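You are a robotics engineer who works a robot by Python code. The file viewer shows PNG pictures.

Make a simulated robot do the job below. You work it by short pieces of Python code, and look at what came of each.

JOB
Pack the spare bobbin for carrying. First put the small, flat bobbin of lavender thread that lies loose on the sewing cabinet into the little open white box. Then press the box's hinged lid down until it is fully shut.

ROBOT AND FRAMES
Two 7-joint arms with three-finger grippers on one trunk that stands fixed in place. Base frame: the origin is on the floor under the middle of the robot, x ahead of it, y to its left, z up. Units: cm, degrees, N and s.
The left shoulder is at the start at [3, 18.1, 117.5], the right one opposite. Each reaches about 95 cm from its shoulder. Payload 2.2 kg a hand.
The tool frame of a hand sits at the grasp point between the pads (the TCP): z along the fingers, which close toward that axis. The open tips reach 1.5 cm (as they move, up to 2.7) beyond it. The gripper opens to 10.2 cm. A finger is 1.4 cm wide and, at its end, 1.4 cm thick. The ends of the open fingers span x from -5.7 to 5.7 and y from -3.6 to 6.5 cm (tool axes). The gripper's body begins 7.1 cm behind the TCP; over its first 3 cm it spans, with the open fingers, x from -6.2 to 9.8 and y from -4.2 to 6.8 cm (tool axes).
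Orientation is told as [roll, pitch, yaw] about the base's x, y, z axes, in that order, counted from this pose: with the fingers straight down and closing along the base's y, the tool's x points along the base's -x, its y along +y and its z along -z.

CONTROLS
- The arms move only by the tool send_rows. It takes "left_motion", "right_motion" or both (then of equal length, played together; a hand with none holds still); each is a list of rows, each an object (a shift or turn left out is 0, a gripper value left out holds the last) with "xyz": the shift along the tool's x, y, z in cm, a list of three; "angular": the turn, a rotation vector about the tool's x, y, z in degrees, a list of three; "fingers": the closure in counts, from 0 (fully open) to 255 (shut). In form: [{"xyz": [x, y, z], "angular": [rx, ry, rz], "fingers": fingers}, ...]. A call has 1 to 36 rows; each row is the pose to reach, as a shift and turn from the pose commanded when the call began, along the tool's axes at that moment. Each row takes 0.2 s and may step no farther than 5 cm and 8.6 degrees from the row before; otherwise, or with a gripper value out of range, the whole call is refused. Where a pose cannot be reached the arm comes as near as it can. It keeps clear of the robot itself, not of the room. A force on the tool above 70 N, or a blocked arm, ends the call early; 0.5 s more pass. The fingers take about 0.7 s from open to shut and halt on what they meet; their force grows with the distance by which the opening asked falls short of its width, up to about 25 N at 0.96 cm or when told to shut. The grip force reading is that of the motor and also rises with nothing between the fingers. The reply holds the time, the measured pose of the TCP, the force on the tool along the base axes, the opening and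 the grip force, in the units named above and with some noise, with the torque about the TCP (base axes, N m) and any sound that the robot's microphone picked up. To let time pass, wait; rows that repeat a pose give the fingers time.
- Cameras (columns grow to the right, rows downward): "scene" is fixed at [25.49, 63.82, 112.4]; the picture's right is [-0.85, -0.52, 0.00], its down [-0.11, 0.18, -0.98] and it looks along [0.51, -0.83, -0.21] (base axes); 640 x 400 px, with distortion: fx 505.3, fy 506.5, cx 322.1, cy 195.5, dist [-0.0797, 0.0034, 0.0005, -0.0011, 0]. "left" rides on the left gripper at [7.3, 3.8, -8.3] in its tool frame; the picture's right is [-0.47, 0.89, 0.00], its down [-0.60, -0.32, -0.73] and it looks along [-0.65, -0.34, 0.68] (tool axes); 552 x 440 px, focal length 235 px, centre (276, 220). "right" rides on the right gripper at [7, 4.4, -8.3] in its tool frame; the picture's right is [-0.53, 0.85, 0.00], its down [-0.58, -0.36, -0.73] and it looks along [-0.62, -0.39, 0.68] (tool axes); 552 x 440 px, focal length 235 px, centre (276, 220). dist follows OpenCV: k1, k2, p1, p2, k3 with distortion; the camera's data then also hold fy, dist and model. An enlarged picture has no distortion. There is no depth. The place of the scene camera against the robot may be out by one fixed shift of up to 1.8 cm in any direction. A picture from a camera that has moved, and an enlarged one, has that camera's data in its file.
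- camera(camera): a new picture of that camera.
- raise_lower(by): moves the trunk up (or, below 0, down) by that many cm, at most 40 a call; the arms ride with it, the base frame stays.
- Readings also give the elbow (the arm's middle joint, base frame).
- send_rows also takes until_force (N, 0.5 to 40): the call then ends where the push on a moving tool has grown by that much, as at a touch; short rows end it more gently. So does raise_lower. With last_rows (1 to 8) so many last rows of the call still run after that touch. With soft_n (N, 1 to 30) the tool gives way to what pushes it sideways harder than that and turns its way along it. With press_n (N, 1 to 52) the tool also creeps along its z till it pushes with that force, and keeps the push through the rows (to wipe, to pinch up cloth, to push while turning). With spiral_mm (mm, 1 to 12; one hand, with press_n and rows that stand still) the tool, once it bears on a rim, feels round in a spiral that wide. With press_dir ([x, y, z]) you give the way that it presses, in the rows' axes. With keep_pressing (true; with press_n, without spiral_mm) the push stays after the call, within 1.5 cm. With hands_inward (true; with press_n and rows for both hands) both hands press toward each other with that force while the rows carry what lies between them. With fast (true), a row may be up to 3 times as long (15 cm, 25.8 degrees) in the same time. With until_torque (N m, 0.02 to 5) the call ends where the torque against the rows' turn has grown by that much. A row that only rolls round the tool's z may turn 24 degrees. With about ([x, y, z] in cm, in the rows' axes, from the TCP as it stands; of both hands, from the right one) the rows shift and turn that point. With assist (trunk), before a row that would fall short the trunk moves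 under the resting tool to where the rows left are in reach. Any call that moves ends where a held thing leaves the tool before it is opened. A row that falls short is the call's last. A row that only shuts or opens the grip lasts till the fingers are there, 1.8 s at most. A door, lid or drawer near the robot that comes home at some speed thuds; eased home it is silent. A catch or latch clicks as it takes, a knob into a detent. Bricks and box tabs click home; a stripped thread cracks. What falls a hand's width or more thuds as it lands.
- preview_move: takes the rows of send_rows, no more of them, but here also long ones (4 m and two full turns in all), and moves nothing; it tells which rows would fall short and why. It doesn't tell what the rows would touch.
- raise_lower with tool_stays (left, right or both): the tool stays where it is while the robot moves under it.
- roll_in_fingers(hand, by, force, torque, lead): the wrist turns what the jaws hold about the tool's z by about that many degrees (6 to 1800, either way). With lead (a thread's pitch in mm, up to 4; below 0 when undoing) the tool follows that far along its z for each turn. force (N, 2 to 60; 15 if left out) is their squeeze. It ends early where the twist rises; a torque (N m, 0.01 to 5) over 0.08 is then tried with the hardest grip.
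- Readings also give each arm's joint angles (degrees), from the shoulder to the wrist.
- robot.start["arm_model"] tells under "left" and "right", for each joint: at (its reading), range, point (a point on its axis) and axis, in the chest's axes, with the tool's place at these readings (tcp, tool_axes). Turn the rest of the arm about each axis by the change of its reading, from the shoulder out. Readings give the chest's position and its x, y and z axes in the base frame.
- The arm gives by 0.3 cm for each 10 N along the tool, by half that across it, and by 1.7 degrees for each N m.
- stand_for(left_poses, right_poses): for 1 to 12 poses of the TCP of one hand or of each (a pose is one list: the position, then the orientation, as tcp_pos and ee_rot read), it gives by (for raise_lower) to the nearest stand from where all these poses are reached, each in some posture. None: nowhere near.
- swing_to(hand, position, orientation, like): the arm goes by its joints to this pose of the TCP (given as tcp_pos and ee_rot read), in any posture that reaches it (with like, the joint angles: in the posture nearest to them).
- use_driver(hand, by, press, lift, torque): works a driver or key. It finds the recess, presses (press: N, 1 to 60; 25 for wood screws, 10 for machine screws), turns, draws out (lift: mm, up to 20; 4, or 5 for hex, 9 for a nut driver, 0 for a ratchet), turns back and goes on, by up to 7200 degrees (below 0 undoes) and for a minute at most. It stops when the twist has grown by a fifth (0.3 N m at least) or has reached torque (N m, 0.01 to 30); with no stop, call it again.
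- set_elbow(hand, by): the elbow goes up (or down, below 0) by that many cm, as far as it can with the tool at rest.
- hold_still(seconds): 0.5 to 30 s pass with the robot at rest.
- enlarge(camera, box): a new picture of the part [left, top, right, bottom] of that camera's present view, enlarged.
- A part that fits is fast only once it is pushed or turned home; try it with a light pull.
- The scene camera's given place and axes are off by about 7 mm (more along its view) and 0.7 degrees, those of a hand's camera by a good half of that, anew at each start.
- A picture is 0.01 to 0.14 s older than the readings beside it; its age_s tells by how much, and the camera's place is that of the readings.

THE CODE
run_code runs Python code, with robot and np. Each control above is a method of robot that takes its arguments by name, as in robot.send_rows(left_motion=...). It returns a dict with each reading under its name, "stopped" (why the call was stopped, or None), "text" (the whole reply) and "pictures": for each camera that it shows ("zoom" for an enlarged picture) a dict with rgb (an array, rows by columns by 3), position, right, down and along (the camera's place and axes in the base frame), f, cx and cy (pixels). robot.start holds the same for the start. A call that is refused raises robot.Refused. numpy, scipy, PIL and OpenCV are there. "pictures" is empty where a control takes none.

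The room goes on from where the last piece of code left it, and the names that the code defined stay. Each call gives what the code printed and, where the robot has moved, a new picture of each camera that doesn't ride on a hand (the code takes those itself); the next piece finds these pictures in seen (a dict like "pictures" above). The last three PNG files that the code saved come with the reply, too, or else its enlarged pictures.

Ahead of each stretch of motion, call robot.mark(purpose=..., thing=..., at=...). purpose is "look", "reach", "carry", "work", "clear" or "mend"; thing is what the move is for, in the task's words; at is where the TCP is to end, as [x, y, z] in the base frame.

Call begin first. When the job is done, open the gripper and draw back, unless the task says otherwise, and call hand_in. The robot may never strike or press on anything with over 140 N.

Request:
begin()

```text
The code runs in /workdir/runs/start0.
t: 0.0
left_tcp_pos: [51.94, 27.86, 106.86]
left_ee_rot: [0.0, 0.1, 0.0]
left_contact_force: [-1.2, -0.7, -0.6]
left_torque: [0.0, 0.01, 0.04]
left_gripper_width: 9.99
left_grasp_force: 0.1
left_joint angles: [5.6, 18.7, 10.5, 96.4, -24.7, 54.8, 8.7]
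left_elbow: [21.3, 30.55, 147.01]
right_tcp_pos: [54.32, -14.53, 113.55]
right_ee_rot: [-0.1, 0.1, 0.1]
right_contact_force: [-0.2, -0.2, 0.7]
right_torque: [-0.04, -0.01, 0.0]
right_gripper_width: 9.97
right_grasp_force: 0.1
right_joint angles: [-11.1, 25.0, 3.7, 92.3, -21.9, 64.5, 21.6]
right_elbow: [23.2, -25.21, 148.45]
trunk travel left (down, up): [-25.9, 28.1]
chest position: [0.43, 0.03, 117.25]
chest axes: [[1.0, -0.0002, -0.0032], [0.0002, 1.0, -0.0004], [0.0032, 0.0004, 1.0]]
at 0 s; pictures: scene
```

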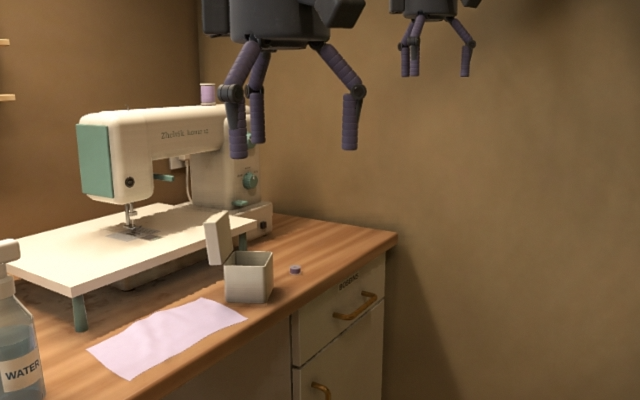

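```python
from PIL import Image
import json
print(robot.start.keys())
print(robot.start['arm_model'])
def save(p,name):
    Image.fromarray(np.asarray(p['rgb']).astype(np.uint8)).save(name)
def meta(p): return {k:v for k,v in p.items() if k!='rgb'}
S0=robot.start['pictures']['scene'];print(meta(S0))
r=robot.enlarge(camera='scene',box=[190,195,330,315]); Z0=r['pictures']['zoom'];print(meta(Z0),Z0['rgb'].shape);save(Z0,'z0.png')
L0=robot.camera(camera='left')['pictures']['left'];save(L0,'l0.png');print(meta(L0))
R0=robot.camera(camera='right')['pictures']['right'];save(R0,'r0.png');print(meta(R0))
```

```text
dict_keys(['stopped', 'text', 't', 'left_tcp_pos', 'left_ee_rot', 'left_contact_force', 'left_torque', 'left_gripper_width', 'left_grasp_force', 'left_joint angles', 'left_elbow', 'right_tcp_pos', 'right_ee_rot', 'right_contact_force', 'right_torque', 'right_gripper_width', 'right_grasp_force', 'right_joint angles', 'right_elbow', 'trunk travel left (down, up)', 'chest position', 'chest axes', 'pictures', 'arm_model'])
{'left': {'at': [5.64, 18.7, 10.54, 96.36, -24.65, 54.83, 8.74], 'range': [[-129.0, 129.0], [-84.0, 118.0], [-26.0, 95.0], [2.0, 147.0], [-164.0, 164.0], [-115.0, 115.0], [-172.0, 172.0]], 'point': [[2.68, 12.34, -15.59], [2.63, 18.07, 0.15], [8.55, 24.7, 16.63], [20.91, 30.81, 29.85], [32.07, 30.7, 26.36], [51.13, 27.78, 12.92], [51.16, 27.78, 5.92]], 'axis': [[-0.003, 0.3425, 0.9395], [-0.0973, 0.935, -0.3412], [-0.0973, 0.935, -0.3412], [-0.0973, 0.935, -0.3412], [-0.8109, 0.1243, 0.5718], [0.1523, 0.9883, 0.0012], [-0.0052, -0.0004, 1.0]], 'slides': [False, False, False, False, False, False, False], 'tcp': [51.25, 27.79, -9.93], 'tool_axes': [[-1.0, 0.0003, -0.0052], [0.0003, 1.0, 0.0004], [0.0052, 0.0004, -1.0]]}, 'right': {'at': [-11.09, 25.04, 3.75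, 92.31, -21.88, 64.49, 21.55], 'range': [[-129.0, 129.0], [-84.0, 118.0], [-26.0, 95.0], [2.0, 147.0], [-164.0, 164.0], [-115.0, 115.0], [-172.0, 172.0]], 'point': [[2.68, -12.42, -15.6], [2.63, -18.17, 0.14], [10.35, -22.57, 16.61], [22.42, -25.34, 31.16], [33.64, -22.43, 29.64], [53.42, -14.63, 19.63], [53.46, -14.62, 12.63]], 'axis': [[0.003, 0.3433, -0.9392], [-0.1933, 0.9217, 0.3363], [-0.1933, 0.9217, 0.3363], [-0.1933, 0.9217, 0.3363], [0.8417, 0.332, -0.4259], [-0.3673, 0.9301, -0.001], [0.0053, 0.001, -1.0]], 'slides': [False, False, False, False, False, False, False], 'tcp': [53.55, -14.61, -3.22], 'tool_axes': [[-1.0, 0.0, -0.0053], [0.0, 1.0, 0.001], [0.0053, 0.001, -1.0]]}}
{'position': array([ 25.49,  63.82, 112.4 ]), 'right': array([-0.8525, -0.5227,  0.    ]), 'down': array([-0.1122,  0.183 , -0.9767]), 'along': array([ 0.5105, -0.8327, -0.2146]), 'f': 505.3, 'cx': 322.1, 'cy': 195.5, 'fy': 506.5, 'dist': array([-0.0797,  0.0034,  0.0005, -0.0011,  0.    ]), 'model': 'radial', 'age_s': 0.031}
{'position': array([ 25.49,  63.82, 112.4 ]), 'right': array([-0.8525, -0.5227,  0.    ]), 'down': array([-0.1122,  0.183 , -0.9767]), 'along': array([ 0.5105, -0.8327, -0.2146]), 'f': 1660.1, 'cx': 525.7, 'cy': 1.6, 'age_s': 0.031} (397, 640, 3)
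{'position': array([ 44.78,  31.69, 115.02]), 'right': array([ 4.642e-01,  8.857e-01, -8.000e-04]), 'down': array([ 0.6057, -0.3166,  0.73  ]), 'along': array([ 0.6464, -0.3394, -0.6834]), 'f': 234.7, 'cx': 276.0, 'cy': 220.0, 'age_s': 0.036}
{'position': array([ 47.54, -10.03, 121.87]), 'right': array([ 0.5347,  0.845 , -0.0017]), 'down': array([ 0.5771, -0.3637,  0.7313]), 'along': array([ 0.6172, -0.392 , -0.6821]), 'f': 234.7, 'cx': 276.0, 'cy': 220.0, 'age_s': 0.043}
at 0 s; pictures: z0.png, l0.png, r0.png
```

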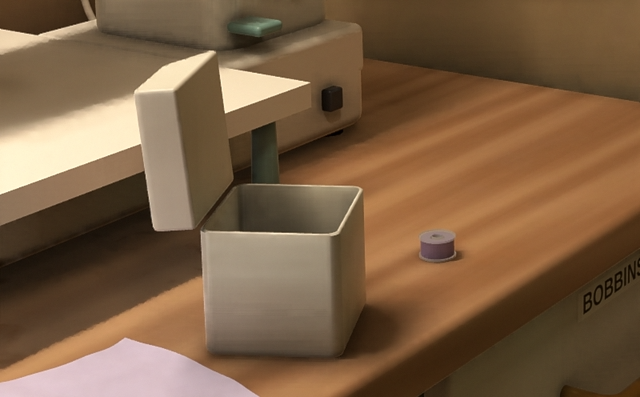

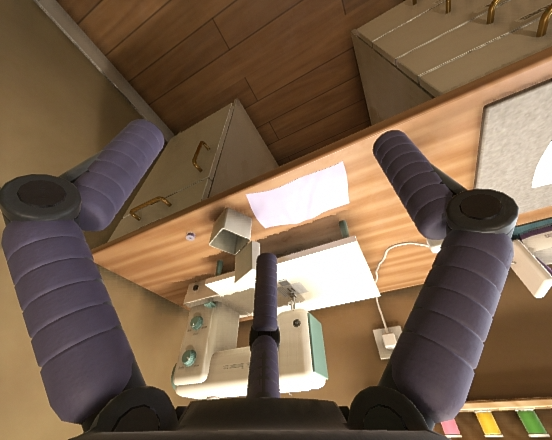

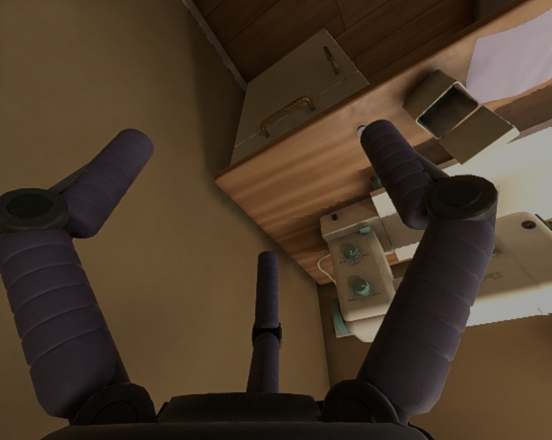

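```python
r=robot.enlarge(camera='left',box=[175,195,275,295]); ZL=r['pictures']['zoom'];print(meta(ZL),ZL['rgb'].shape);save(ZL,'zl.png')
r=robot.enlarge(camera='right',box=[345,50,535,180]); ZR=r['pictures']['zoom'];print(meta(ZR),ZR['rgb'].shape)
def bright(p,name,g=0.6):
    Image.fromarray((255*(np.asarray(p['rgb'])/255.)**g).astype(np.uint8)).save(name)
bright(ZR,'zr.png')
r=robot.enlarge(camera='scene',box=[200,205,310,310]); Z1=r['pictures']['zoom'];print(meta(Z1),Z1['rgb'].shape);save(Z1,'z1.png')
```

```text
{'position': array([ 44.78,  31.69, 115.02]), 'right': array([ 4.642e-01,  8.857e-01, -8.000e-04]), 'down': array([ 0.6057, -0.3166,  0.73  ]), 'along': array([ 0.6464, -0.3394, -0.6834]), 'f': 1032.6, 'cx': 500.4, 'cy': 110.0, 'age_s': 0.036} (440, 552, 3)
{'position': array([ 47.54, -10.03, 121.87]), 'right': array([ 0.5347,  0.845 , -0.0017]), 'down': array([ 0.5771, -0.3637,  0.7313]), 'along': array([ 0.6172, -0.392 , -0.6821]), 'f': 681.8, 'cx': -200.5, 'cy': 525.1, 'age_s': 0.043} (440, 552, 3)
{'position': array([ 25.49,  63.82, 112.4 ]), 'right': array([-0.8525, -0.5227,  0.    ]), 'down': array([-0.1122,  0.183 , -0.9767]), 'along': array([ 0.5105, -0.8327, -0.2146]), 'f': 1897.3, 'cx': 573.5, 'cy': -35.6, 'age_s': 0.031} (397, 640, 3)
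at 0 s; pictures: zl.png, zr.png, z1.png
```

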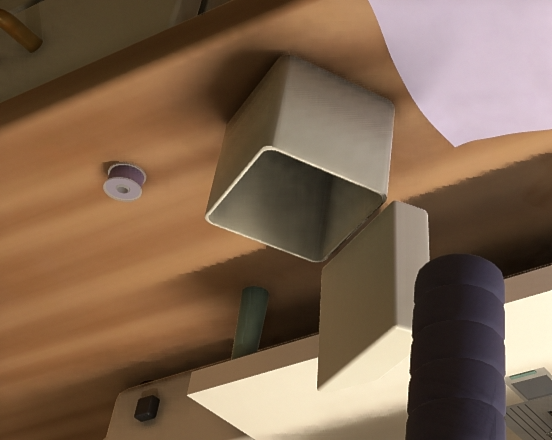

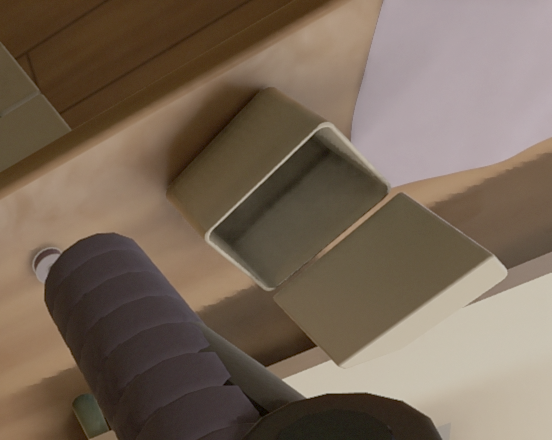

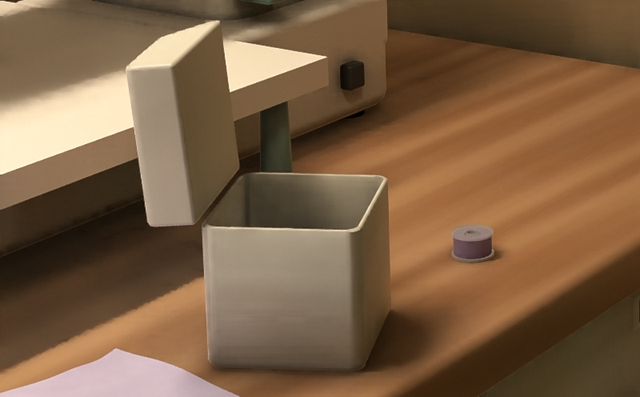

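```python
def ray(p,u,v):
    x=(u-p['cx'])/p['f']; y=(v-p['cy'])/p.get('fy',p['f'])
    if 'dist' in p:
        import cv2
        K=np.array([[p['f'],0,p['cx']],[0,p['fy'],p['cy']],[0,0,1]])
        x,y=cv2.undistortPoints(np.array([[[u,v]]],float),K,np.array(p['dist'])).ravel()
    d=np.array(p['along'])+x*np.array(p['right'])+y*np.array(p['down'])
    return np.array(p['position'],float),d/np.linalg.norm(d)
def tri(*obs):
    A=np.zeros((3,3));b=np.zeros(3);rs=[ray(*o) for o in obs]
    for o,d in rs:
        M=np.eye(3)-np.outer(d,d);A+=M;b+=M@o
    X=np.linalg.solve(A,b)
    return X,[round(float(np.linalg.norm(np.cross(X-o,d))),2) for o,d in rs]
def onz(p,u,v,z):
    o,d=ray(p,u,v);return o+d*(z-o[2])/d[2]
def proj(p,X):
    D=np.array(X)-p['position'];z=D@p['along']
    return np.array([p['cx']+p['f']*(D@p['right'])/z,p['cy']+p.get('fy',p['f'])*(D@p['down'])/z]).T
np.set_printoptions(precision=2,suppress=True)
pts={
'rim front-left':[(Z1,356,231),(ZL,267,146),(ZR,326,122)],
'rim front-right':[(Z1,387,177),(ZL,205,218),(ZR,205,236)],
'rim back-right':[(Z1,242,173),(ZL,321,263),(ZR,270,291)],
'rim back-left':[(Z1,202,225),(ZL,387,197),(ZR,391,189)],
'bot front-left':[(Z1,362,372),(ZL,287,53),(ZR,269,85)],
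'bot front-right':[(Z1,391,311),(ZL,226,124),(ZR,167,189)],
'bot back-left':[(Z1,208,365),(ZL,395,101)],
'lid tip left':[(Z1,174,65),(ZL,397,325),(ZR,494,254)],
'lid tip right':[(Z1,219,20),(ZL,318,391),(ZR,341,368)],
'lid low left':[(Z1,194,226),(ZL,396,200),(ZR,402,192)],
'lid low right':[(Z1,239,167),(ZL,322,267),(ZR,274,295)],
'lid tip left out':[(Z1,126,68),(ZR,508,272)],
'lid low left out':[(Z1,147,225),(ZL,429,211)],
'bobbin top':[(Z1,472.5,233),(ZL,122.5,189)],
'ext table corner':[(Z1,327,57),(ZL,188,396)],
}
P={}
for k,o in pts.items():
    X,e=tri(*o);P[k]=X
    s=''
    if len(o)==3: s=tri(*o[1:])
    print(k,X,e,s)
```

```text
rim front-left [70.86  6.09 84.8 ] [0.57, 0.25, 0.43] (array([70.88,  6.03, 84.31]), [0.13, 0.13])
rim front-right [73.78  0.14 84.82] [0.61, 0.29, 0.45] (array([73.84,  0.03, 84.27]), [0.13, 0.13])
rim back-right [79.59  2.92 84.7 ] [0.72, 0.22, 0.6] (array([79.62,  2.81, 84.16]), [0.22, 0.22])
rim back-left [76.5   8.9  84.75] [0.71, 0.22, 0.57] (array([76.49,  8.82, 84.24]), [0.2, 0.2])
bot front-left [70.82  6.11 78.74] [0.46, 0.22, 0.41] (array([70.86,  6.06, 78.25]), [0.16, 0.16])
bot front-right [73.62  0.24 78.72] [0.52, 0.2, 0.4] (array([73.61,  0.14, 78.29]), [0.12, 0.12])
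bot back-left [75.62  9.92 79.67] [0.38, 0.38] 
lid tip left [77.19  9.53 91.54] [0.68, 0.26, 0.52] (array([77.27,  9.48, 91.04]), [0.17, 0.17])
lid tip right [80.43  3.21 91.63] [0.69, 0.28, 0.48] (array([80.48,  3.11, 91.15]), [0.12, 0.12])
lid low left [76.75  9.25 84.87] [0.57, 0.2, 0.45] (array([76.78,  9.2 , 84.42]), [0.14, 0.14])
lid low right [79.7   2.98 84.97] [0.73, 0.27, 0.54] (array([79.73,  2.87, 84.43]), [0.16, 0.16])
lid tip left out [78.94 10.26 91.45] [0.66, 0.66] 
lid low left out [77.56 11.04 85.65] [0.37, 0.37] 
bobbin top [73.32 -5.52 81.01] [0.2, 0.2] 
ext table corner [83.95 -8.35 87.31] [0.28, 0.28]
at 0 s; pictures: none, as the robot has not moved
```

```python
print(onz(ZL,122.5,189,79.4),onz(ZR,46,267,79.4))
for tilt in [0,-5,-10,-15]:
    for h in ['left','right']:
        out=[]
        for pos in ([74.3,-7.2,81.1],[75.2,4.4,82],[75.2,4.4,90]):
            r=robot.stand_for(**{h+'_poses':[pos+[0,tilt,10]]})
            out.append(r['text'][:90])
        print(tilt,h,out)
r=robot.enlarge(camera='scene',box=[180,0,400,170]); G1=r['pictures']['zoom'];print(meta(G1));bright(G1,'g1.png')
r=robot.enlarge(camera='scene',box=[370,0,500,85]); G2=r['pictures']['zoom'];print(meta(G2));bright(G2,'g2.png')
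```

```text
[74.47 -7.37 79.4 ] [73.74 -7.76 79.4 ]
0 left ['by: None', 'by: None', 'by: None']
0 right ['by: None', 'by: None', 'by: None']
-5 left ['by: None', 'by: None', 'by: None']
-5 right ['by: None', 'by: None', 'by: None']
-10 left ['by: None', 'by: None', 'by: None']
-10 right ['by: -10.0', 'by: None', 'by: None']
-15 left ['by: None', 'by: -10.0', 'by: 0.0']
-15 right ['by: -10.0', 'by: None', 'by: None']
{'position': array([ 25.49,  63.82, 112.4 ]), 'right': array([-0.85, -0.52,  0.  ]), 'down': array([-0.11,  0.18, -0.98]), 'along': array([ 0.51, -0.83, -0.21]), 'f': 1156.6, 'cx': 394.8, 'cy': 454.9, 'age_s': 0.031}
{'position': array([ 25.49,  63.82, 112.4 ]), 'right': array([-0.85, -0.52,  0.  ]), 'down': array([-0.11,  0.18, -0.98]), 'along': array([ 0.51, -0.83, -0.21]), 'f': 2250.1, 'cx': -193.4, 'cy': 890.1, 'age_s': 0.031}
at 0 s; pictures: scene, g1.png, g2.png
```

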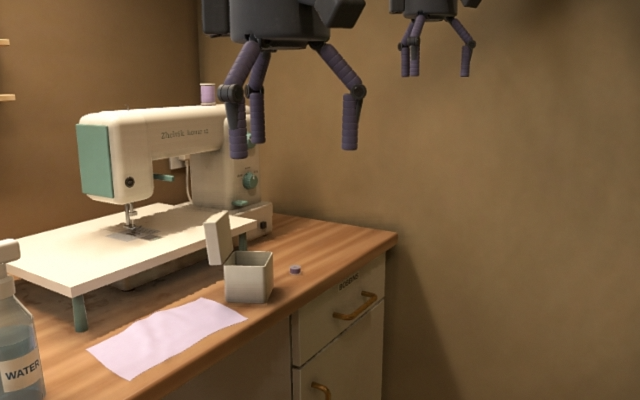

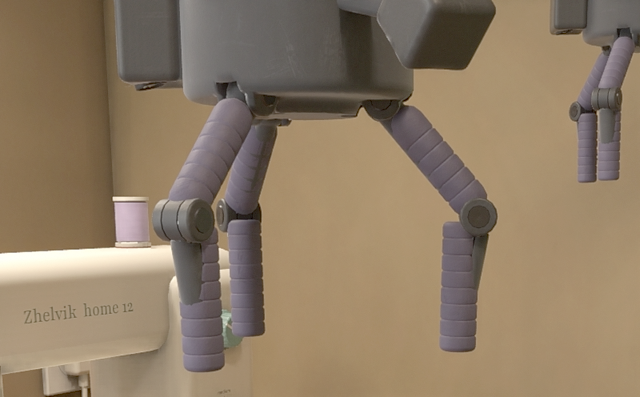

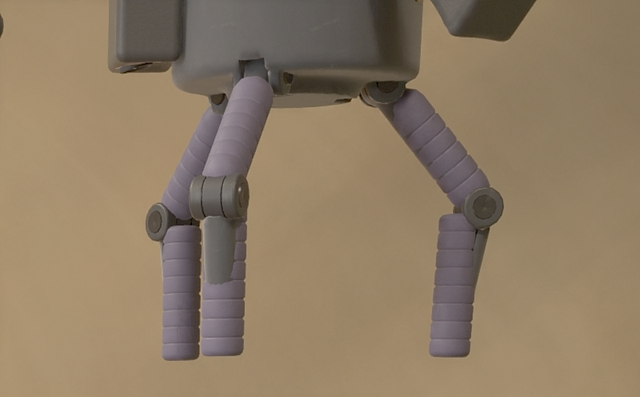

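```python
from scipy.spatial.transform import Rotation as Rot
from scipy.optimize import least_squares
R0m=np.diag([-1.,1,-1])
def rpy2R(e): return Rot.from_euler('xyz',e,degrees=True).as_matrix()@R0m
def R2rpy(R): return Rot.from_matrix(R@R0m.T).as_euler('xyz',degrees=True)
def mkR(az,tilt,yaw):
    # fingers lean toward azimuth az by tilt; yaw about vertical applied first
    a=np.radians(az); ax=np.array([np.sin(a),-np.cos(a),0])
    return Rot.from_rotvec(ax*np.radians(tilt)).as_matrix()@Rot.from_euler('z',yaw,degrees=True).as_matrix()@R0m
print(mkR(0,10,0)[:,2],R2rpy(mkR(0,10,0)))
for h,sy in [('left',18.1),('right',-18.1)]:
    for nm,pos in (('bob',[73.8,-7.4,81.0]),('box',[74.7,4.4,83]),('over',[73,4.4,89]),('front',[72.5,3.4,89]),('behind',[81,7.5,92])):
        az=np.degrees(np.arctan2(pos[1]-sy,pos[0]-3))
        for tilt in range(2,60,2):
            r=robot.stand_for(**{h+'_poses':[pos+list(map(float,R2rpy(mkR(az,tilt,10))))]})
            if r['by'] is not None:
                print(h,nm,round(az),tilt,r['text']);break
```

```text
[ 0.17  0.   -0.98] [  0. -10.   0.]
left bob -20 18 by: -10.0
left box -11 12 by: -10.0
left over -11 8 by: 0.0
left front -12 6 by: 0.0
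left behind -8 26 by: 0.0
right bob 9 8 by: -10.0
right box 17 16 by: -10.0
right over 18 12 by: -10.0
right front 17 10 by: -10.0
right behind 18 36 by: -10.0
at 0 s; pictures: scene
```

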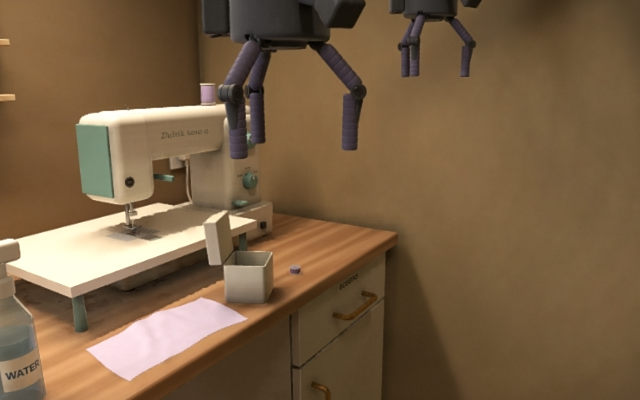

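```python
import cv2
def crop(p,box,s,name,g=0.7):
    im=(255*(np.asarray(p['rgb'])/255.)**g).astype(np.uint8)
    im=Image.fromarray(im).crop(box);im=im.resize((im.width*s,im.height*s),Image.BICUBIC);im.save(name)
st=robot.start
TL=np.array(st['left_tcp_pos']);RL=rpy2R(st['left_ee_rot']);TR=np.array(st['right_tcp_pos']);RR=rpy2R(st['right_ee_rot'])
def adj(p,dp,dr):
    q=dict(p);M=Rot.from_rotvec(np.radians(dr)).as_matrix()
    q['position']=p['position']+dp
    for k in('right','down','along'):q[k]=M@p[k]
    return q
ang=np.radians([90,210,330])
def fp(T,R,i,r,z): return T+R@np.array([r*np.cos(ang[i]),r*np.sin(ang[i]),z])
tipsG1=[(204,366),(248,333),(458,347)];tipsG2=[(223,352),(181,356),(450,353)]
knG1=[(184,219),(238,215),(476,216)];knG2=[(219,197),(169,220),(480,207)]
def res(x):
    a=adj(G1,x[:3],x[3:6]);b=adj(G2,x[:3],x[3:6]);r=[]
    for i in range(3):
        r+=list((proj(a,fp(TL,RL,i,x[8],1.5))-tipsG1[i])/2)+list((proj(b,fp(TR,RR,i,x[8],1.5))-tipsG2[i])/2)
        r+=list((proj(a,fp(TL,RL,i,x[6],x[7]))-knG1[i])/3)+list((proj(b,fp(TR,RR,i,x[6],x[7]))-knG2[i])/3)
    return np.r_[r,x[:3]/1.0,x[3:6]/0.5]
s=least_squares(res,[0,0,0,0,0,0,6.6,-4,5.7]);print(s.x,s.fun)
a=adj(G1,s.x[:3],s.x[3:6])
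# profile of finger 2 in its own plane
n=RL@np.array([-np.sin(ang[2]),np.cos(ang[2]),0]);e=RL@np.array([np.cos(ang[2]),np.sin(ang[2]),0])
for nm,uv in dict(tip_in=(440,349),tip_out=(476,349),strut=(478,287),strut_top=(488,238),kn_out=(497,217),kn_bot=(478,236),padtop=(443,222),pivot=(384,101),body=(413,92)).items():
    o,d=ray(a,*uv);X=o+d*((TL-o)@n)/(d@n);print(nm,round((X-TL)@e,2),round((X-TL)@RL[:,2],2))
crop(G1,(100,0,300,390),3,'c1.png',0.6)
```

```text
[ 0.48 -0.37 -1.41  0.28 -0.02  0.11  6.55 -3.39  5.82] [-0.11  0.17 -0.51  0.11 -0.38  0.23 -0.02 -0.32  0.37 -0.3  -0.21 -0.
  0.22 -0.17  1.17  0.32 -0.28  0.14 -0.07 -0.11  0.71 -0.1  -0.26  0.07
  0.48 -0.37 -1.41  0.57 -0.05  0.22]
tip_in 5.16 1.56
tip_out 6.52 1.56
strut 6.57 -0.77
strut_top 6.92 -2.58
kn_out 7.25 -3.34
kn_bot 6.55 -2.66
padtop 5.25 -3.17
pivot 3.09 -7.49
body 4.14 -7.8
at 0 s; pictures: c1.png
```

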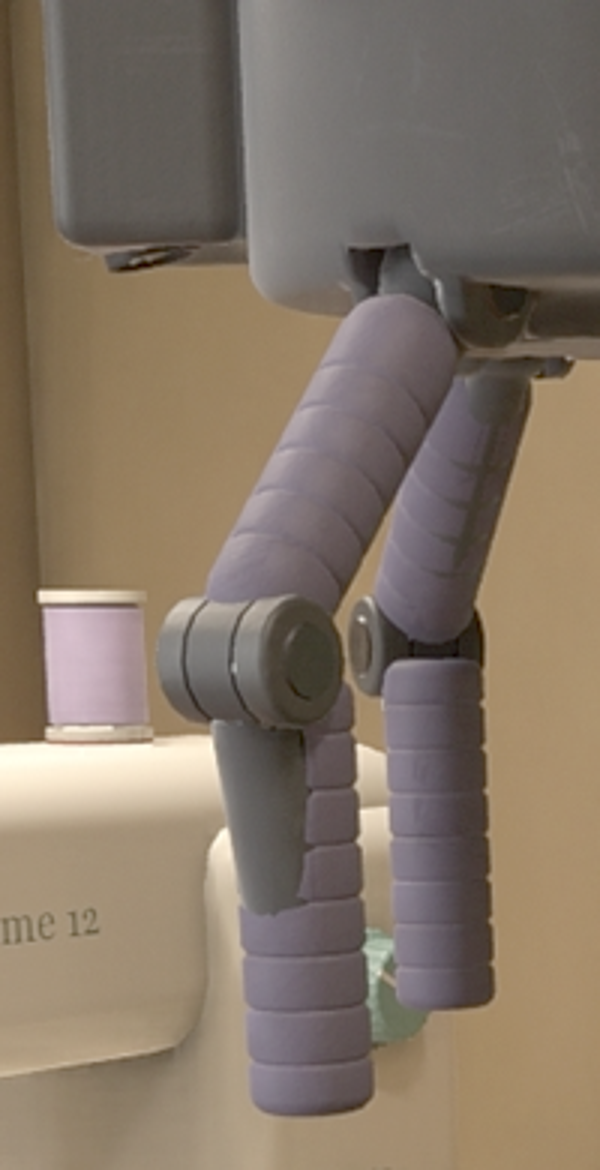

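```python
def boxpt(b,u,v,z):
    # b: cx,cy,az,ztable ; u toward hinge, v to left
    a=np.radians(b[2]);return np.array([b[0]+u*np.cos(a)-v*np.sin(a),b[1]+u*np.sin(a)+v*np.cos(a),b[3]+z])
def res2(x):
    cs=lambda p:adj(p,x[:3],x[3:6]);cl=lambda p:adj(p,x[9:12],x[12:15]);cr=lambda p:adj(p,x[15:18],x[18:21])
    r=list(res(x[:9]));r+=list(x[9:12]/0.25)+list(x[12:15]/0.25)+list(x[15:18]/0.25)+list(x[18:21]/0.25)
    b=x[21:25];hu,hv,H,lv,u1,z1,u2,z2,u3,z3=x[25:35];bx,by,bh=x[35:38]
    M={'rim front-left':(-hu,hv,H),'rim front-right':(-hu,-hv,H),'rim back-right':(hu,-hv,H),'rim back-left':(hu,hv,H),'bot front-left':(-hu,hv,0.05),'bot front-right':(-hu,-hv,0.05),'bot back-left':(hu,hv,0.05),
       'lid tip left':(u2,lv,z2),'lid tip right':(u2,-lv,z2),'lid low left':(u1,lv,z1),'lid low right':(u1,-lv,z1),'lid tip left out':(u3,lv,z3)}
    for k,o in pts.items():
        if k in M:X=boxpt(b,*M[k])
        elif k=='bobbin top':X=np.array([bx,by,b[3]+bh])
        else:continue
        for p,u,v in o:
            q=cs(p) if p is Z1 else cl(p) if p is ZL else cr(p)
            r+=list((proj(q,X)-[u,v])/1.5)
    X=np.array([bx,by,b[3]+0.08])
    r+=list(proj(cs(Z1),X)-[472.5,255])+list(proj(cl(ZL),X)-[127,174.5])+list((proj(cr(ZR),X)-[49,262])/2)
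    return np.array(r)
x0=np.r_[s.x,np.zeros(12),75.2,4.4,27,78.2,3.25,3.25,6,3.4,3.6,6.2,4.3,12.9,6.2,12.7,74,-7.4,1.1]
s2=least_squares(res2,x0);print(s2.x[:9],s2.x[9:21],s2.x[21:],np.abs(s2.fun).max(),sep='\n')
print(np.sqrt(np.diag(np.linalg.inv(s2.jac.T@s2.jac)))[21:])
xx=s2.x
cs=lambda p:adj(p,xx[:3],xx[3:6]);cl=lambda p:adj(p,xx[9:12],xx[12:15]);cr0=lambda p:adj(p,xx[15:18],xx[18:21])
zt=xx[24]
print('table edge',onz(cs(S0),397,233,zt),onz(cs(S0),150,385,zt))
print('ext table',tri((cs(Z1),327,57),(cl(ZL),188,396)),tri((cs(S0),72,288),(cl(L0),357,235)))
print('bobbin dia',42.5/Z1['f']*((np.array([74,-7.4,79])-cs(Z1)['position'])@Z1['along']))
# inner floor
b=xx[21:25];u=np.array([np.cos(np.radians(b[2])),np.sin(np.radians(b[2])),0])
o,d=ray(cr0(ZR),285,197);X=o+d*((boxpt(b,xx[25]-0.1,0,0)-o)@u)/(d@u);print('floor',X)
```

```text
[ 0.67 -0.45 -1.41  0.21  0.16 -0.01  6.53 -3.39  5.8 ]
[ 0.14  0.01 -0.37  0.39 -0.1   0.23  0.27  0.07 -0.17 -0.05 -0.21  0.07]
[75.76  4.67 26.51 77.45  3.19  3.34  6.25  3.57  3.49  6.39  4.07 13.14
  5.93 12.91 75.05 -7.22  1.13]
2.1831284950580616
[0.24 0.22 0.23 0.25 0.03 0.03 0.06 0.03 0.05 0.06 0.05 0.1  0.07 0.11
 0.25 0.28 0.07]
table edge [ 69.27 -39.75  77.45] [69.36 30.52 77.45]
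ext table (array([ 86.56, -10.72,  84.83]), [0.05, 0.05]) (array([84.02, 29.66, 85.53]), [0.22, 0.22])
bobbin dia 2.0209774057112546
floor [78.4   6.3  78.03]
at 0 s; pictures: none, as the robot has not moved
```

```python
AM=robot.start['arm_model']['right']
def fk(q,chest):
    Rm=np.eye(3);t=np.zeros(3);js=[]
    for i in range(7):
        p=np.array(AM['point'][i]);a=np.array(AM['axis'][i]);js.append(Rm@p+t+chest)
        Q=Rot.from_rotvec(a/np.linalg.norm(a)*np.radians(q[i]-AM['at'][i])).as_matrix()
        t=t+Rm@(p-Q@p);Rm=Rm@Q
    return Rm@np.array(AM['tcp'])+t+chest,Rm@np.array(AM['tool_axes']).T,js
def ik(p,R,chest,q0=None):
    q0=np.array(AM['at'] if q0 is None else q0);rg=np.array(AM['range'])
    def f(q):
        P_,R_,_=fk(q,chest);return np.r_[P_-p,20*Rot.from_matrix(R_@R.T).as_rotvec(),1e-3*(q-q0)]
    s=least_squares(f,q0,bounds=(rg[:,0],rg[:,1]));return s.x,np.linalg.norm(s.fun[:6])
ch=np.array([0.43,0.03,106.25])
for nm,pos,az,tl in (('bob',[74.7,-7.25,80.5],9,range(8,20)),('box',[75.6,4.6,82.3],20,range(14,26)),('behind',[80.5,7,91.5],22,range(30,46))):
    for yaw in (-63,57):
        for tilt in tl:
            R=mkR(az,tilt,yaw)
            r=robot.stand_for(right_poses=[pos+list(map(float,R2rpy(R)))])
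            if r['by'] is not None:
                w=np.array(pos)-22.85*R[:,2]
                print(nm,yaw,tilt,r['by'],ik(pos,R,ch),np.linalg.norm(w-[3.06,-18.14,107.4]),w);break
print(ik([74.7,-7.25,80.5],mkR(9,4,57),ch))
```

```text
bob -63 10 -10.0 (array([ -7.09,  71.98,   0.17,  49.37, -24.4 ,  53.26,  82.22]), np.float64(0.0003921232322966239)) 68.6361834412522 [ 70.78  -7.87 103.  ]
bob 57 10 -10.0 (array([ -7.08,  72.89,  -1.94,  50.77, -24.47,  53.08, -37.68]), np.float64(0.0005869639726783304)) 68.6361834412522 [ 70.78  -7.87 103.  ]
box -63 19 -10.0 (array([-15.4 ,  73.78,   1.26,  48.35, -24.4 ,  45.14,  90.9 ]), np.float64(0.00041885187064800343)) 68.67898393973779 [ 68.61   2.06 103.91]
box 57 19 -10.0 (array([-15.4 ,  74.92,  -1.39,  50.14, -24.51,  44.89, -28.95]), np.float64(0.0005397219218376594)) 68.67898393973779 [ 68.61   2.06 103.91]
behind -63 34 -10.0 (array([-17.31,  69.3 ,   0.72,  47.9 , -23.97,  35.83,  91.02]), np.float64(0.0004697417306913106)) 68.74553187248637 [ 68.65   2.21 110.44]
behind 57 34 -10.0 (array([-17.31,  70.66,  -2.42,  49.97, -24.14,  35.55, -28.77]), np.float64(0.0005310535285168183)) 68.74553187248637 [ 68.65   2.21 110.44]
(array([ -7.21,  80.96,  -5.72,  39.14, -21.74,  65.81, -41.43]), np.float64(0.001100157194370257))
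at 0 s; pictures: scene
```

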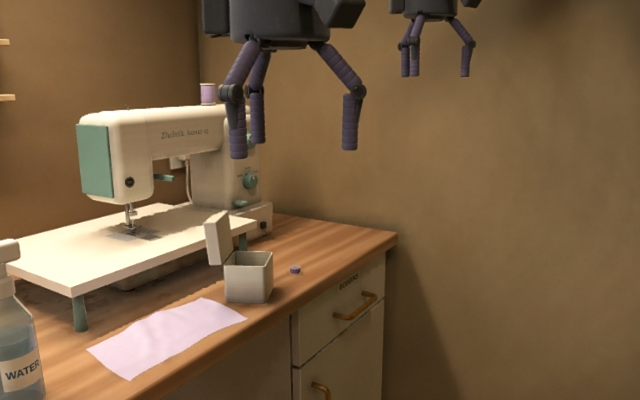

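```python
cmd={'p':TR.copy(),'R':R0m.copy()}
def rows_from(poses,fing=None,base=None):
    base=base or cmd;rows=[]
    for i,(p,R) in enumerate(poses):
        row={'xyz':[float(v) for v in base['R'].T@(np.array(p)-base['p'])],'angular':[float(v) for v in Rot.from_matrix(base['R'].T@R).as_rotvec(degrees=True)]}
        if fing is not None and fing[i] is not None: row['fingers']=int(round(fing[i]))
        rows.append(row)
    return rows
for nm,pos,az,tl in (('bob',[74.7,-7.25,80.5],9,(2,5,8,10)),('box',[75.6,4.6,82.3],20,(10,13,16,19)),('behind',[80.5,7,91.5],22,(26,30,34))):
    for tilt in tl:
        r=robot.preview_move(right_motion=rows_from([(np.array(pos)+[0,0,12],mkR(az,tilt,57))]))
        print(nm,tilt,r['text'])
```

```text
bob 2 every row is in reach
bob 5 every row is in reach
bob 8 every row is in reach
bob 10 every row is in reach
box 10 every row is in reach
box 13 every row is in reach
box 16 every row is in reach
box 19 every row is in reach
behind 26 every row is in reach
behind 30 every row is in reach
behind 34 every row is in reach
at 0 s; pictures: scene
```

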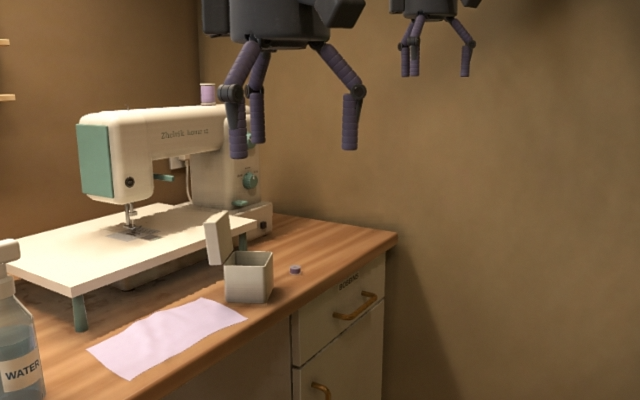

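```python
for nm,pos,az,tl in (('bob',[75,-7.25,80.5],9,(-4,-2,0,1)),('box',[75.7,4.6,82.3],20,(2,4,6,8,9)),('behind',[80.5,7,91.5],22,(18,20,22,24))):
    for tilt in tl:
        r=robot.preview_move(right_motion=rows_from([(np.array(pos)+[0,0,12],mkR(az,tilt,57))]))
        print(nm,tilt,r['text'][:200],ik(pos,mkR(az,tilt,57),np.array([0.43,0.03,105.25])))
```

```text
bob -4 right hand would fall short: row 1 (row 1: the arm is stretched; short by 2.1 cm and 4.0 degrees; no clear posture reaches the last pose from here; it does with the tool turned by [-16.0, -25.0, 1.0]  (array([ -7.5 ,  94.61, -11.47,  17.77, -20.02,  83.96, -46.24]), np.float64(1.1754699504630908))
bob -2 right hand would fall short: row 1 (row 1: the arm is stretched; short by 1.2 cm and 2.0 degrees; no clear posture reaches the last pose from here; it does with the tool turned by [3.0, -15.0, 0.0] de (array([ -7.49,  94.6 , -11.47,  17.79, -20.04,  83.08, -46.23]), np.float64(0.6501699434811832))
bob 0 every row is in reach (array([ -7.49,  94.47, -11.42,  17.99, -20.07,  82.09, -46.19]), np.float64(0.12507171831658423))
bob 1 every row is in reach (array([ -7.48,  89.53,  -9.62,  25.54, -20.38,  77.22, -44.65]), np.float64(0.003705853480298124))
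box 2 right hand would fall short: row 1 (row 1: the arm is stretched; short by 3.6 cm and 6.0 degrees; no clear posture reaches the last pose from here; it does with the tool turned by [25.0, -16.0, 1.0] d (array([-16.21,  96.3 , -11.47,  17.76, -19.43,  77.94, -37.55]), np.float64(1.7956304002122627))
box 4 right hand would fall short: row 1 (row 1: the arm is stretched; short by 2.5 cm and 4.0 degrees; no clear posture reaches the last pose from here; it does with the tool turned by [25.0, -16.0, 1.0] d (array([-16.18,  96.32, -11.47,  17.76, -19.37,  77.03, -37.58]), np.float64(1.2723953588111567))
box 6 right hand would fall short: row 1 (row 1: the arm is stretched; short by 1.4 cm and 2.0 degrees; no clear posture reaches the last pose from here; it does with the tool turned by [-16.0, -25.0, -3.0] (array([-16.14,  96.33, -11.47,  17.78, -19.31,  76.11, -37.62]), np.float64(0.7496259201109317))
box 8 right hand would fall short: row 1 (row 1: the arm is stretched; short by 0.4 cm and 1.0 degrees; another posture of the arm reaches the last pose; with assist the robot looks for a place from which t (array([-16.1 ,  96.3 , -11.45,  17.87, -19.25,  75.14, -37.65]), np.float64(0.2274210311503038))
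box 9 every row is in reach (array([-16.07,  93.65, -10.42,  21.86, -19.46,  72.38, -36.86]), np.float64(0.006959202187550393))
behind 18 right hand would fall short: row 1 (row 1: the arm is stretched; short by 3.0 cm and 5.0 degrees; no clear posture reaches the last pose from here; it does with the tool turned by [24.0, -17.0, 5.0] d (array([-18.45,  90.65, -11.47,  17.76, -18.3 ,  68.76, -37.43]), np.float64(1.4663019249943636))
behind 20 right hand would fall short: row 1 (row 1: the arm is stretched; short by 1.8 cm and 3.0 degrees; no clear posture reaches the last pose from here; it does with the tool turned by [24.0, -17.0, 6.0] d (array([-18.38,  90.7 , -11.47,  17.77, -18.16,  67.78, -37.52]), np.float64(0.9514446621930693))
behind 22 right hand would fall short: row 1 (row 1: the arm is stretched; short by 0.7 cm and 1.0 degrees; no clear posture reaches the last pose from here; it does with the tool turned by [24.0, -17.0, 6.0] d (array([-18.31,  90.74, -11.46,  17.8 , -18.01,  66.77, -37.61]), np.float64(0.43782338941837085))
behind 24 every row is in reach (array([-18.23,  87.14, -10.19,  23.54, -18.37,  62.43, -36.57]), np.float64(0.004505708193852885))
at 0 s; pictures: scene
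```

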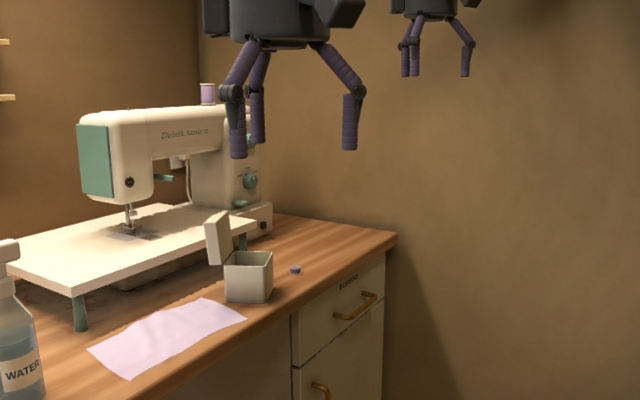

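```python
from scipy.spatial.transform import Slerp
def ease(n): 
    t=np.arange(1,n+1)/n;return 0.5-0.5*np.cos(np.pi*t)
def bez(ps,t):
    ps=[np.array(p,float) for p in ps]
    while len(ps)>1: ps=[(1-t)*a+t*b for a,b in zip(ps,ps[1:])]
    return ps[0]
def path(p,R,n,via=(),lin=False):
    sl=Slerp([0,1],Rot.from_matrix([cmd['R'],R]));ts=np.arange(1,n+1)/n if lin else ease(n)
    return [(bez([cmd['p'],*via,p],t),sl(min(t,1)).as_matrix()) for t in ts]
def show(r):
    print('stopped',r['stopped'],'t',r['t'])
    print('\n'.join(l for l in r['text'].split('\n') if not l.startswith('left') and not l.startswith('chest axes')))
def go(poses,fing=None,**kw):
    global last
    r=robot.send_rows(right_motion=rows_from(poses,fing),**kw);last=r
    if r['stopped'] is None: cmd['p'],cmd['R']=np.array(poses[-1][0]),poses[-1][1]
    else: cmd['p'],cmd['R']=np.array(r['right_tcp_pos']),rpy2R(r['right_ee_rot'])
    show(r);print('cmd',cmd['p'],R2rpy(cmd['R']));return r
Rg=mkR(9,5,-63);bob=np.array([75.05,-7.22,77.45])
pg=bob+[0,0,0.25]-2.7*Rg[:,2];pre=pg-6*Rg[:,2]
robot.mark(purpose='reach',thing='bobbin of lavender thread',at=[float(v) for v in pg])
r=robot.raise_lower(by=-12);show(r)
cmd['p']=np.array(r['right_tcp_pos'])
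ps=path(pre,Rg,15,via=[pre-8*Rg[:,2]])
pv=robot.preview_move(right_motion=rows_from(ps));print(pv['text'])
if 'every row' in pv['text']:
    r=go(ps,fing=140*ease(15))
    R1=robot.camera(camera='right')['pictures']['right'];bright(R1,'r1.png');print(meta(R1));st1=r
```

```text
stopped None t 2.1
t: 2.1
right_tcp_pos: [54.24, -14.59, 101.75]
right_ee_rot: [-0.1, 0.1, 0.1]
right_contact_force: [-0.3, -0.2, 0.1]
right_torque: [0.0, -0.01, 0.02]
right_gripper_width: 9.97
right_grasp_force: 0.1
right_joint angles: [-11.2, 26.7, 0.4, 93.9, -21.8, 64.7, 21.5]
right_elbow: [22.69, -25.3, 136.43]
trunk travel left (down, up): [-13.9, 40.1]
chest position: [0.29, 0.13, 105.16]
every row is in reach
stopped None t 6.2
t: 6.2
right_tcp_pos: [74.07, -7.28, 86.27]
right_ee_rot: [4.8, -1.7, -62.7]
right_contact_force: [0.3, 0.3, -0.2]
right_torque: [0.01, 0.02, -0.02]
right_gripper_width: 4.37
right_grasp_force: 0.1
right_joint angles: [-9.3, 70.1, -2.9, 45.5, -21.6, 66.7, 79.7]
right_elbow: [38.74, -16.14, 116.89]
right joints allow a turn about the tool's z of: [90.0, -250.0]
trunk travel left (down, up): [-13.9, 40.1]
chest position: [0.43, 0.09, 105.18]
cmd [74.3  -7.34 86.37] [  4.76  -1.54 -63.06]
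{'position': array([74.28,  0.92, 94.76]), 'right': array([ 0.99, -0.09,  0.09]), 'down': array([-0.12, -0.69,  0.71]), 'along': array([-0.  , -0.72, -0.69]), 'f': 234.7, 'cx': 276.0, 'cy': 220.0, 'age_s': 0.047}
at 6 s; pictures: scene, r1.png
```

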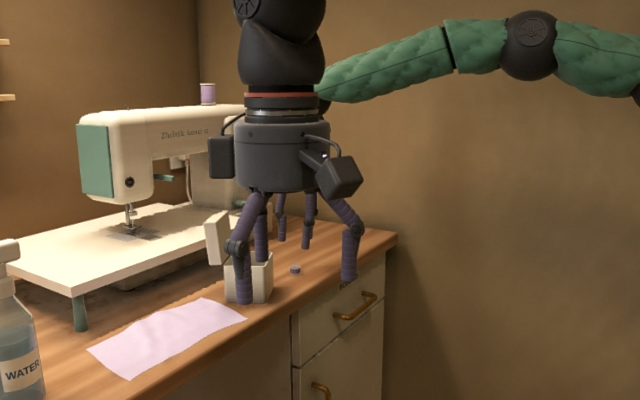

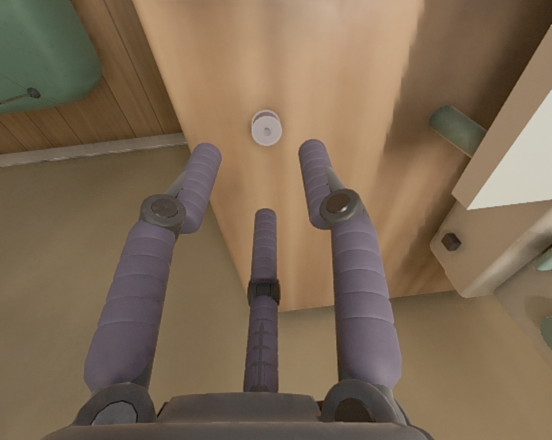

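```python
def zoom(cam,box,name=None,g=0.85):
    p=robot.enlarge(camera=cam,box=[int(v) for v in box])['pictures']['zoom']
    if name: bright(p,name,g)
    return p
A1=zoom('right',[220,85,312,158],'a1.png',1.0)
A2=zoom('scene',[255,215,362,282],'a2.png')
L1=robot.camera(camera='left')['pictures']['left']
c=proj(L1,[75.5,0,83]);print(c,meta(L1))
A3=zoom('left',[c[0]-50,c[1]-42,c[0]+60,c[1]+46],'a3.png')
```

```text
[203.18 294.25] {'position': array([ 44.73,  31.72, 103.04]), 'right': array([ 0.46,  0.89, -0.  ]), 'down': array([ 0.61, -0.32,  0.73]), 'along': array([ 0.65, -0.34, -0.68]), 'f': 234.7, 'cx': 276.0, 'cy': 220.0, 'age_s': 0.04}
at 6 s; pictures: a1.png, a2.png, a3.png
```

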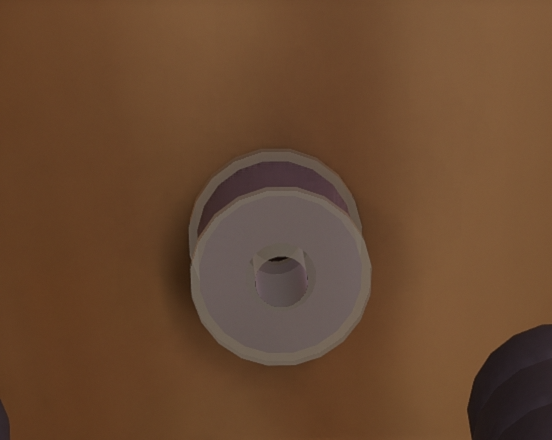

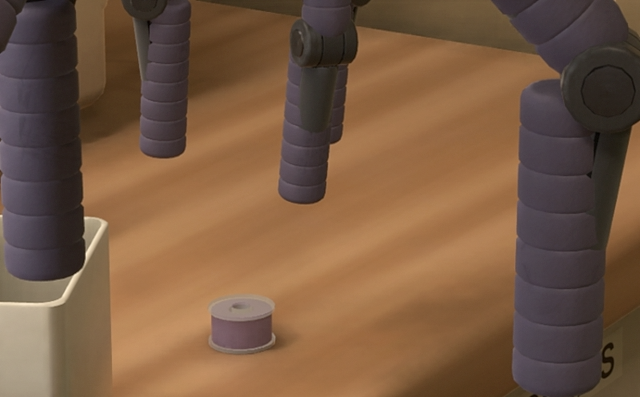

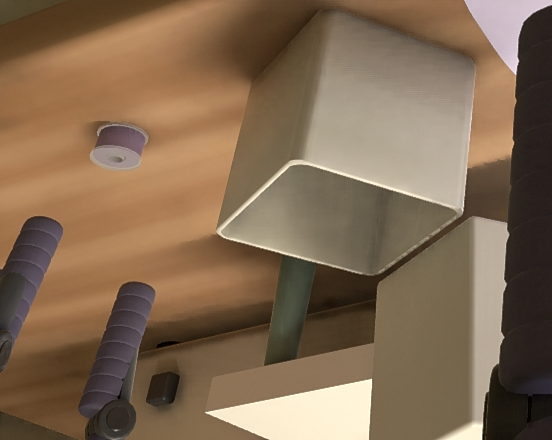

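```python
def camadj(p,v):
    C=np.array([p['right'],p['down'],p['along']]).T
    return adj(p,C@v[:3],C@v[3:6])
def tipz(r): return -7.49+np.sqrt(5.36**2-(r+0.75-3.09)**2)+4.83
def pose_of(r): return np.array(r['right_tcp_pos']),rpy2R(r['right_ee_rot'])
T1,Q1=pose_of(st1)
# observations: (camera key, stop key, picture, point fn, uv, sigma)
OBS=[]
def bp(k):
    def f(x):
        b=x[21:25];hu,hv,H,lv,u1,z1,u2,z2,u3,z3=x[25:35]
        M={'rim front-left':(-hu,hv,H),'rim front-right':(-hu,-hv,H),'rim back-right':(hu,-hv,H),'rim back-left':(hu,hv,H),'bot front-left':(-hu,hv,0.05),'bot front-right':(-hu,-hv,0.05),'bot back-left':(hu,hv,0.05),
       'lid tip left':(u2,lv,z2),'lid tip right':(u2,-lv,z2),'lid low left':(u1,lv,z1),'lid low right':(u1,-lv,z1),'lid tip left out':(u3,lv,z3)}
        return boxpt(b,*M[k])
    return f
btop=lambda x:np.array([x[35],x[36],x[24]+x[37]]);bbot=lambda x:np.array([x[35],x[36],x[24]+0.05])
for k,o in pts.items():
    if k in('lid low left out','ext table corner'):continue
    for p,u,v in o:
        ck='s' if p is Z1 else 'l' if p is ZL else 'r'
        OBS.append((ck,ck+'0',p,btop if k=='bobbin top' else bp(k),(u,v),1.5))
OBS+=[('s','s0',Z1,bbot,(472.5,255),1),('l','l0',ZL,bbot,(127,174.5),1),('r','r0',ZR,bbot,(49,262),2),
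      ('r','r1',A1,btop,(280.7,275.5),1.5),('r','r1',A1,bbot,(275,234),2),('s','s0',A2,btop,(241.5,306.5),1),('s','s0',A2,bbot,(242,343),1.5),
      ('l','l1',A3,btop,(116,158),1),('l','l1',A3,bbot,(123,133.5),1),
      ('l','l1',A3,bp('rim front-left'),(294,160),2),('l','l1',A3,bp('rim front-right'),(217,235),1.5),('l','l1',A3,bp('rim back-right'),(372,275),2),('l','l1',A3,bp('rim back-left'),(463,212),1.5),
      ('l','l1',A3,bp('bot front-left'),(326,8),2),('l','l1',A3,bp('bot back-left'),(476,60),2),('l','l1',A3,bp('lid low left'),(472,216),2),('l','l1',A3,bp('lid low right'),(377,281),2)]
rf=lambda x,w:x[8]-(9.98-w)/2
for ck,sk,p,i,uv in (('s','s0',A2,0,(163,152)),('s','s0',A2,2,(302,198)),('l','l1',A3,2,(138,289)),('l','l1',A3,1,(45,223))):
    OBS.append((ck,sk,p,(lambda x,i=i:fp(T1,Q1,i,rf(x,4.37),2.7)),uv,2))
for i in range(3):
    OBS+=[('s','s0',G1,(lambda x,i=i:fp(TL,RL,i,x[8],1.5)),tipsG1[i],2.5),('s','s0',G2,(lambda x,i=i:fp(TR,RR,i,x[8],1.5)),tipsG2[i],2.5),
          ('s','s0',G1,(lambda x,i=i:fp(TL,RL,i,x[6],x[7])),knG1[i],3),('s','s0',G2,(lambda x,i=i:fp(TR,RR,i,x[6],x[7])),knG2[i],3)]
STOPS=['l0','l1','r0','r1']
def cal(p,ck,x,sk=None):
    if ck=='s':return adj(p,x[:3],x[3:6])
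    v=x[9:15].copy() if ck=='l' else x[15:21].copy()
    if sk in STOPS: j=38+6*STOPS.index(sk);v=v+x[j:j+6]
    return camadj(p,v)
def res3(x):
    r=list(x[:3]/1.0)+list(x[3:6]/0.45)+list(x[9:21]/0.25)
    for j in range(len(STOPS)): r+=list(x[38+6*j:41+6*j]/0.06)+list(x[41+6*j:44+6*j]/0.1)
    for ck,sk,p,f,uv,sg in OBS: r+=list((proj(cal(p,ck,x,sk),f(x))-uv)/sg)
    return np.array(r)
s3=least_squares(res3,np.r_[xx[:9],np.zeros(12),xx[21:],np.zeros(24)]);X3=s3.x
print(X3[:9],X3[9:21],X3[21:38],X3[38:],np.abs(s3.fun).max(),sep='\n')
print(np.sqrt(np.diag(np.linalg.inv(s3.jac.T@s3.jac)))[21:38]); print(s3.fun[-60:])
def draw_fingers(p,q,T,Q,w,name,g=0.8):
    im=np.ascontiguousarray((255*(np.asarray(p['rgb'])/255.)**g).astype(np.uint8));r=rf(X3,w)
    for i in range(3):
        for dz in (0.1,4.6):
            c=fp(T,Q,i,r,tipz(r)-dz);a=np.linspace(0,2*np.pi,40)
            uv=proj(q,c+0.7*np.outer(np.cos(a),Q[:,0])+0.7*np.outer(np.sin(a),Q[:,1]))
            cv2.polylines(im,[np.round(uv*16).astype(np.int32)],True,(0,255,0),1,cv2.LINE_AA,4)
    Image.fromarray(im).save(name)
A4=zoom('right',[165,95,365,255])
draw_fingers(A4,cal(A4,'r',X3,'r1'),T1,Q1,4.37,'o1.png')
draw_fingers(A2,cal(A2,'s',X3),T1,Q1,4.37,'o2.png')
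```

```text
[ 2.18 -1.71 -1.59 -0.07  0.59 -0.69  6.34 -3.23  5.14]
[-0.54 -0.86 -0.06 -0.72  0.26  0.3   0.18  0.91  0.66  0.34 -0.03 -0.67]
[75.19  4.01 26.31 77.92  3.16  3.33  6.16  3.54  3.45  6.28  4.1  12.9
  5.93 12.62 74.39 -7.75  1.16]
[-0.04  0.04  0.06 -0.05  0.01  0.01  0.01 -0.09 -0.07 -0.06  0.04  0.04
 -0.04 -0.1  -0.03  0.2  -0.05 -0.12  0.06  0.15  0.06 -0.15  0.05  0.01]
28.537081089418137
[0.09 0.1  0.21 0.07 0.02 0.02 0.03 0.02 0.03 0.04 0.04 0.05 0.06 0.06
 0.08 0.11 0.03]
[ -0.08   0.32   0.47   0.61   3.48   0.11   2.04  -0.78   4.17   0.94
   4.44   1.32   2.07   1.74   2.32  -1.13   1.82  -1.    -0.05  -0.28
   0.7    0.78  -0.18   1.32   0.39  -0.52   1.28  -0.69  -2.31   3.34
 -16.03  -1.23 -27.65 -28.54   3.17  23.86   2.95  -0.38   3.2   -0.58
  -0.56  -0.5    1.98  -0.38   0.37   0.2    3.18  -0.76  -0.9   -0.77
   1.63   0.18  -5.47   1.09  -6.46   0.41   1.46   0.34  -0.43   1.29]
at 6 s; pictures: o1.png, o2.png
```

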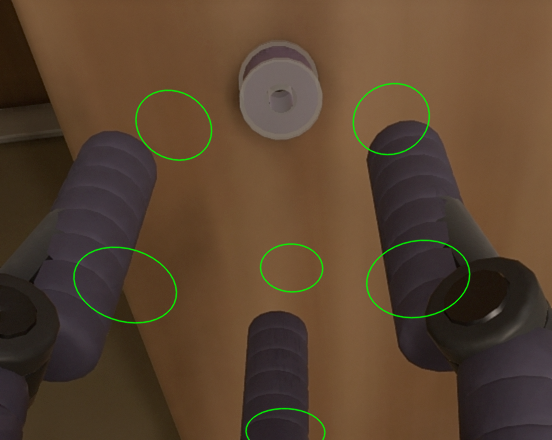

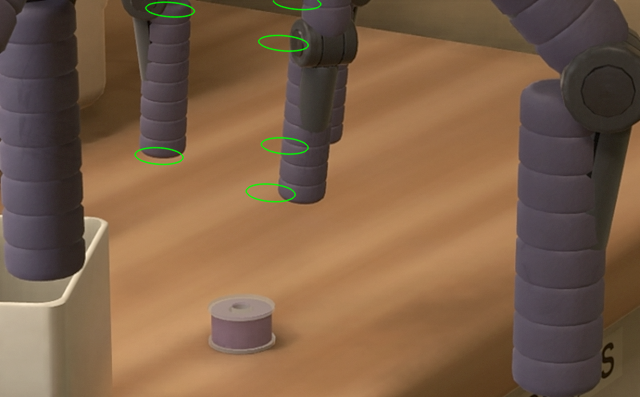

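```python
OBS=[o for o in OBS if not(o[2] is A3 and o[4] in((138,289),(45,223)))]
for ck,sk,p,i,uv in (('l','l1',A3,0,(138,289)),('l','l1',A3,2,(45,224))):
    OBS.append((ck,sk,p,(lambda x,i=i:fp(T1,Q1,i,rf(x,4.37),2.7)),uv,2))
s3=least_squares(res3,np.r_[xx[:9],np.zeros(12),xx[21:],np.zeros(24)]);X3=s3.x
print(X3[:9],X3[9:21],X3[21:38],X3[38:],np.abs(s3.fun).max(),sep='\n')
print(np.sqrt(np.diag(np.linalg.inv(s3.jac.T@s3.jac)))[21:38]); print(s3.fun[-66:])
draw_fingers(A4,cal(A4,'r',X3,'r1'),T1,Q1,4.37,'o1.png')
draw_fingers(A2,cal(A2,'s',X3),T1,Q1,4.37,'o2.png')
draw_fingers(A3,cal(A3,'l',X3,'l1'),T1,Q1,4.37,'o3.png')
```

```text
[ 0.9  -0.68 -1.57  0.16 -0.08 -0.1   6.5  -3.38  5.78]
[ 0.08 -0.21  0.4  -0.02  0.44  0.07  0.43  0.12  0.31 -0.04  0.28 -0.11]
[75.55  4.9  26.55 77.88  3.15  3.31  6.19  3.53  3.44  6.32  4.01 13.
  5.85 12.78 74.82 -6.81  1.15]
[-0.02  0.01  0.02 -0.02  0.02  0.06  0.02 -0.02  0.01  0.02  0.05 -0.05
  0.02 -0.03  0.    0.03  0.04 -0.02  0.    0.04  0.01 -0.03  0.   -0.  ]
2.0148454923189547
[0.09 0.1  0.21 0.07 0.02 0.02 0.03 0.02 0.03 0.04 0.04 0.05 0.06 0.06
 0.08 0.11 0.03]
[ 0.38 -0.52  1.01 -1.09  0.98 -1.   -0.02  0.08  0.04  0.12  0.25  0.52
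  0.18 -0.96 -0.28  0.44  0.26  0.84  0.5   0.36 -0.73 -1.1   0.83  0.19
 -0.33 -0.26 -0.02 -1.53  0.    0.26  0.25 -0.47  0.1   0.74 -0.04 -0.21
  0.3  -0.84 -0.2   0.22 -0.24  0.41 -0.4  -0.22  0.19 -0.17 -0.02 -0.02
 -0.41  0.55 -0.03 -0.3   1.01  0.69  0.11  0.25 -0.25  0.39  0.93 -0.36
 -0.56  0.39  0.16 -0.62  0.15  0.2 ]
at 6 s; pictures: o1.png, o2.png, o3.png
```

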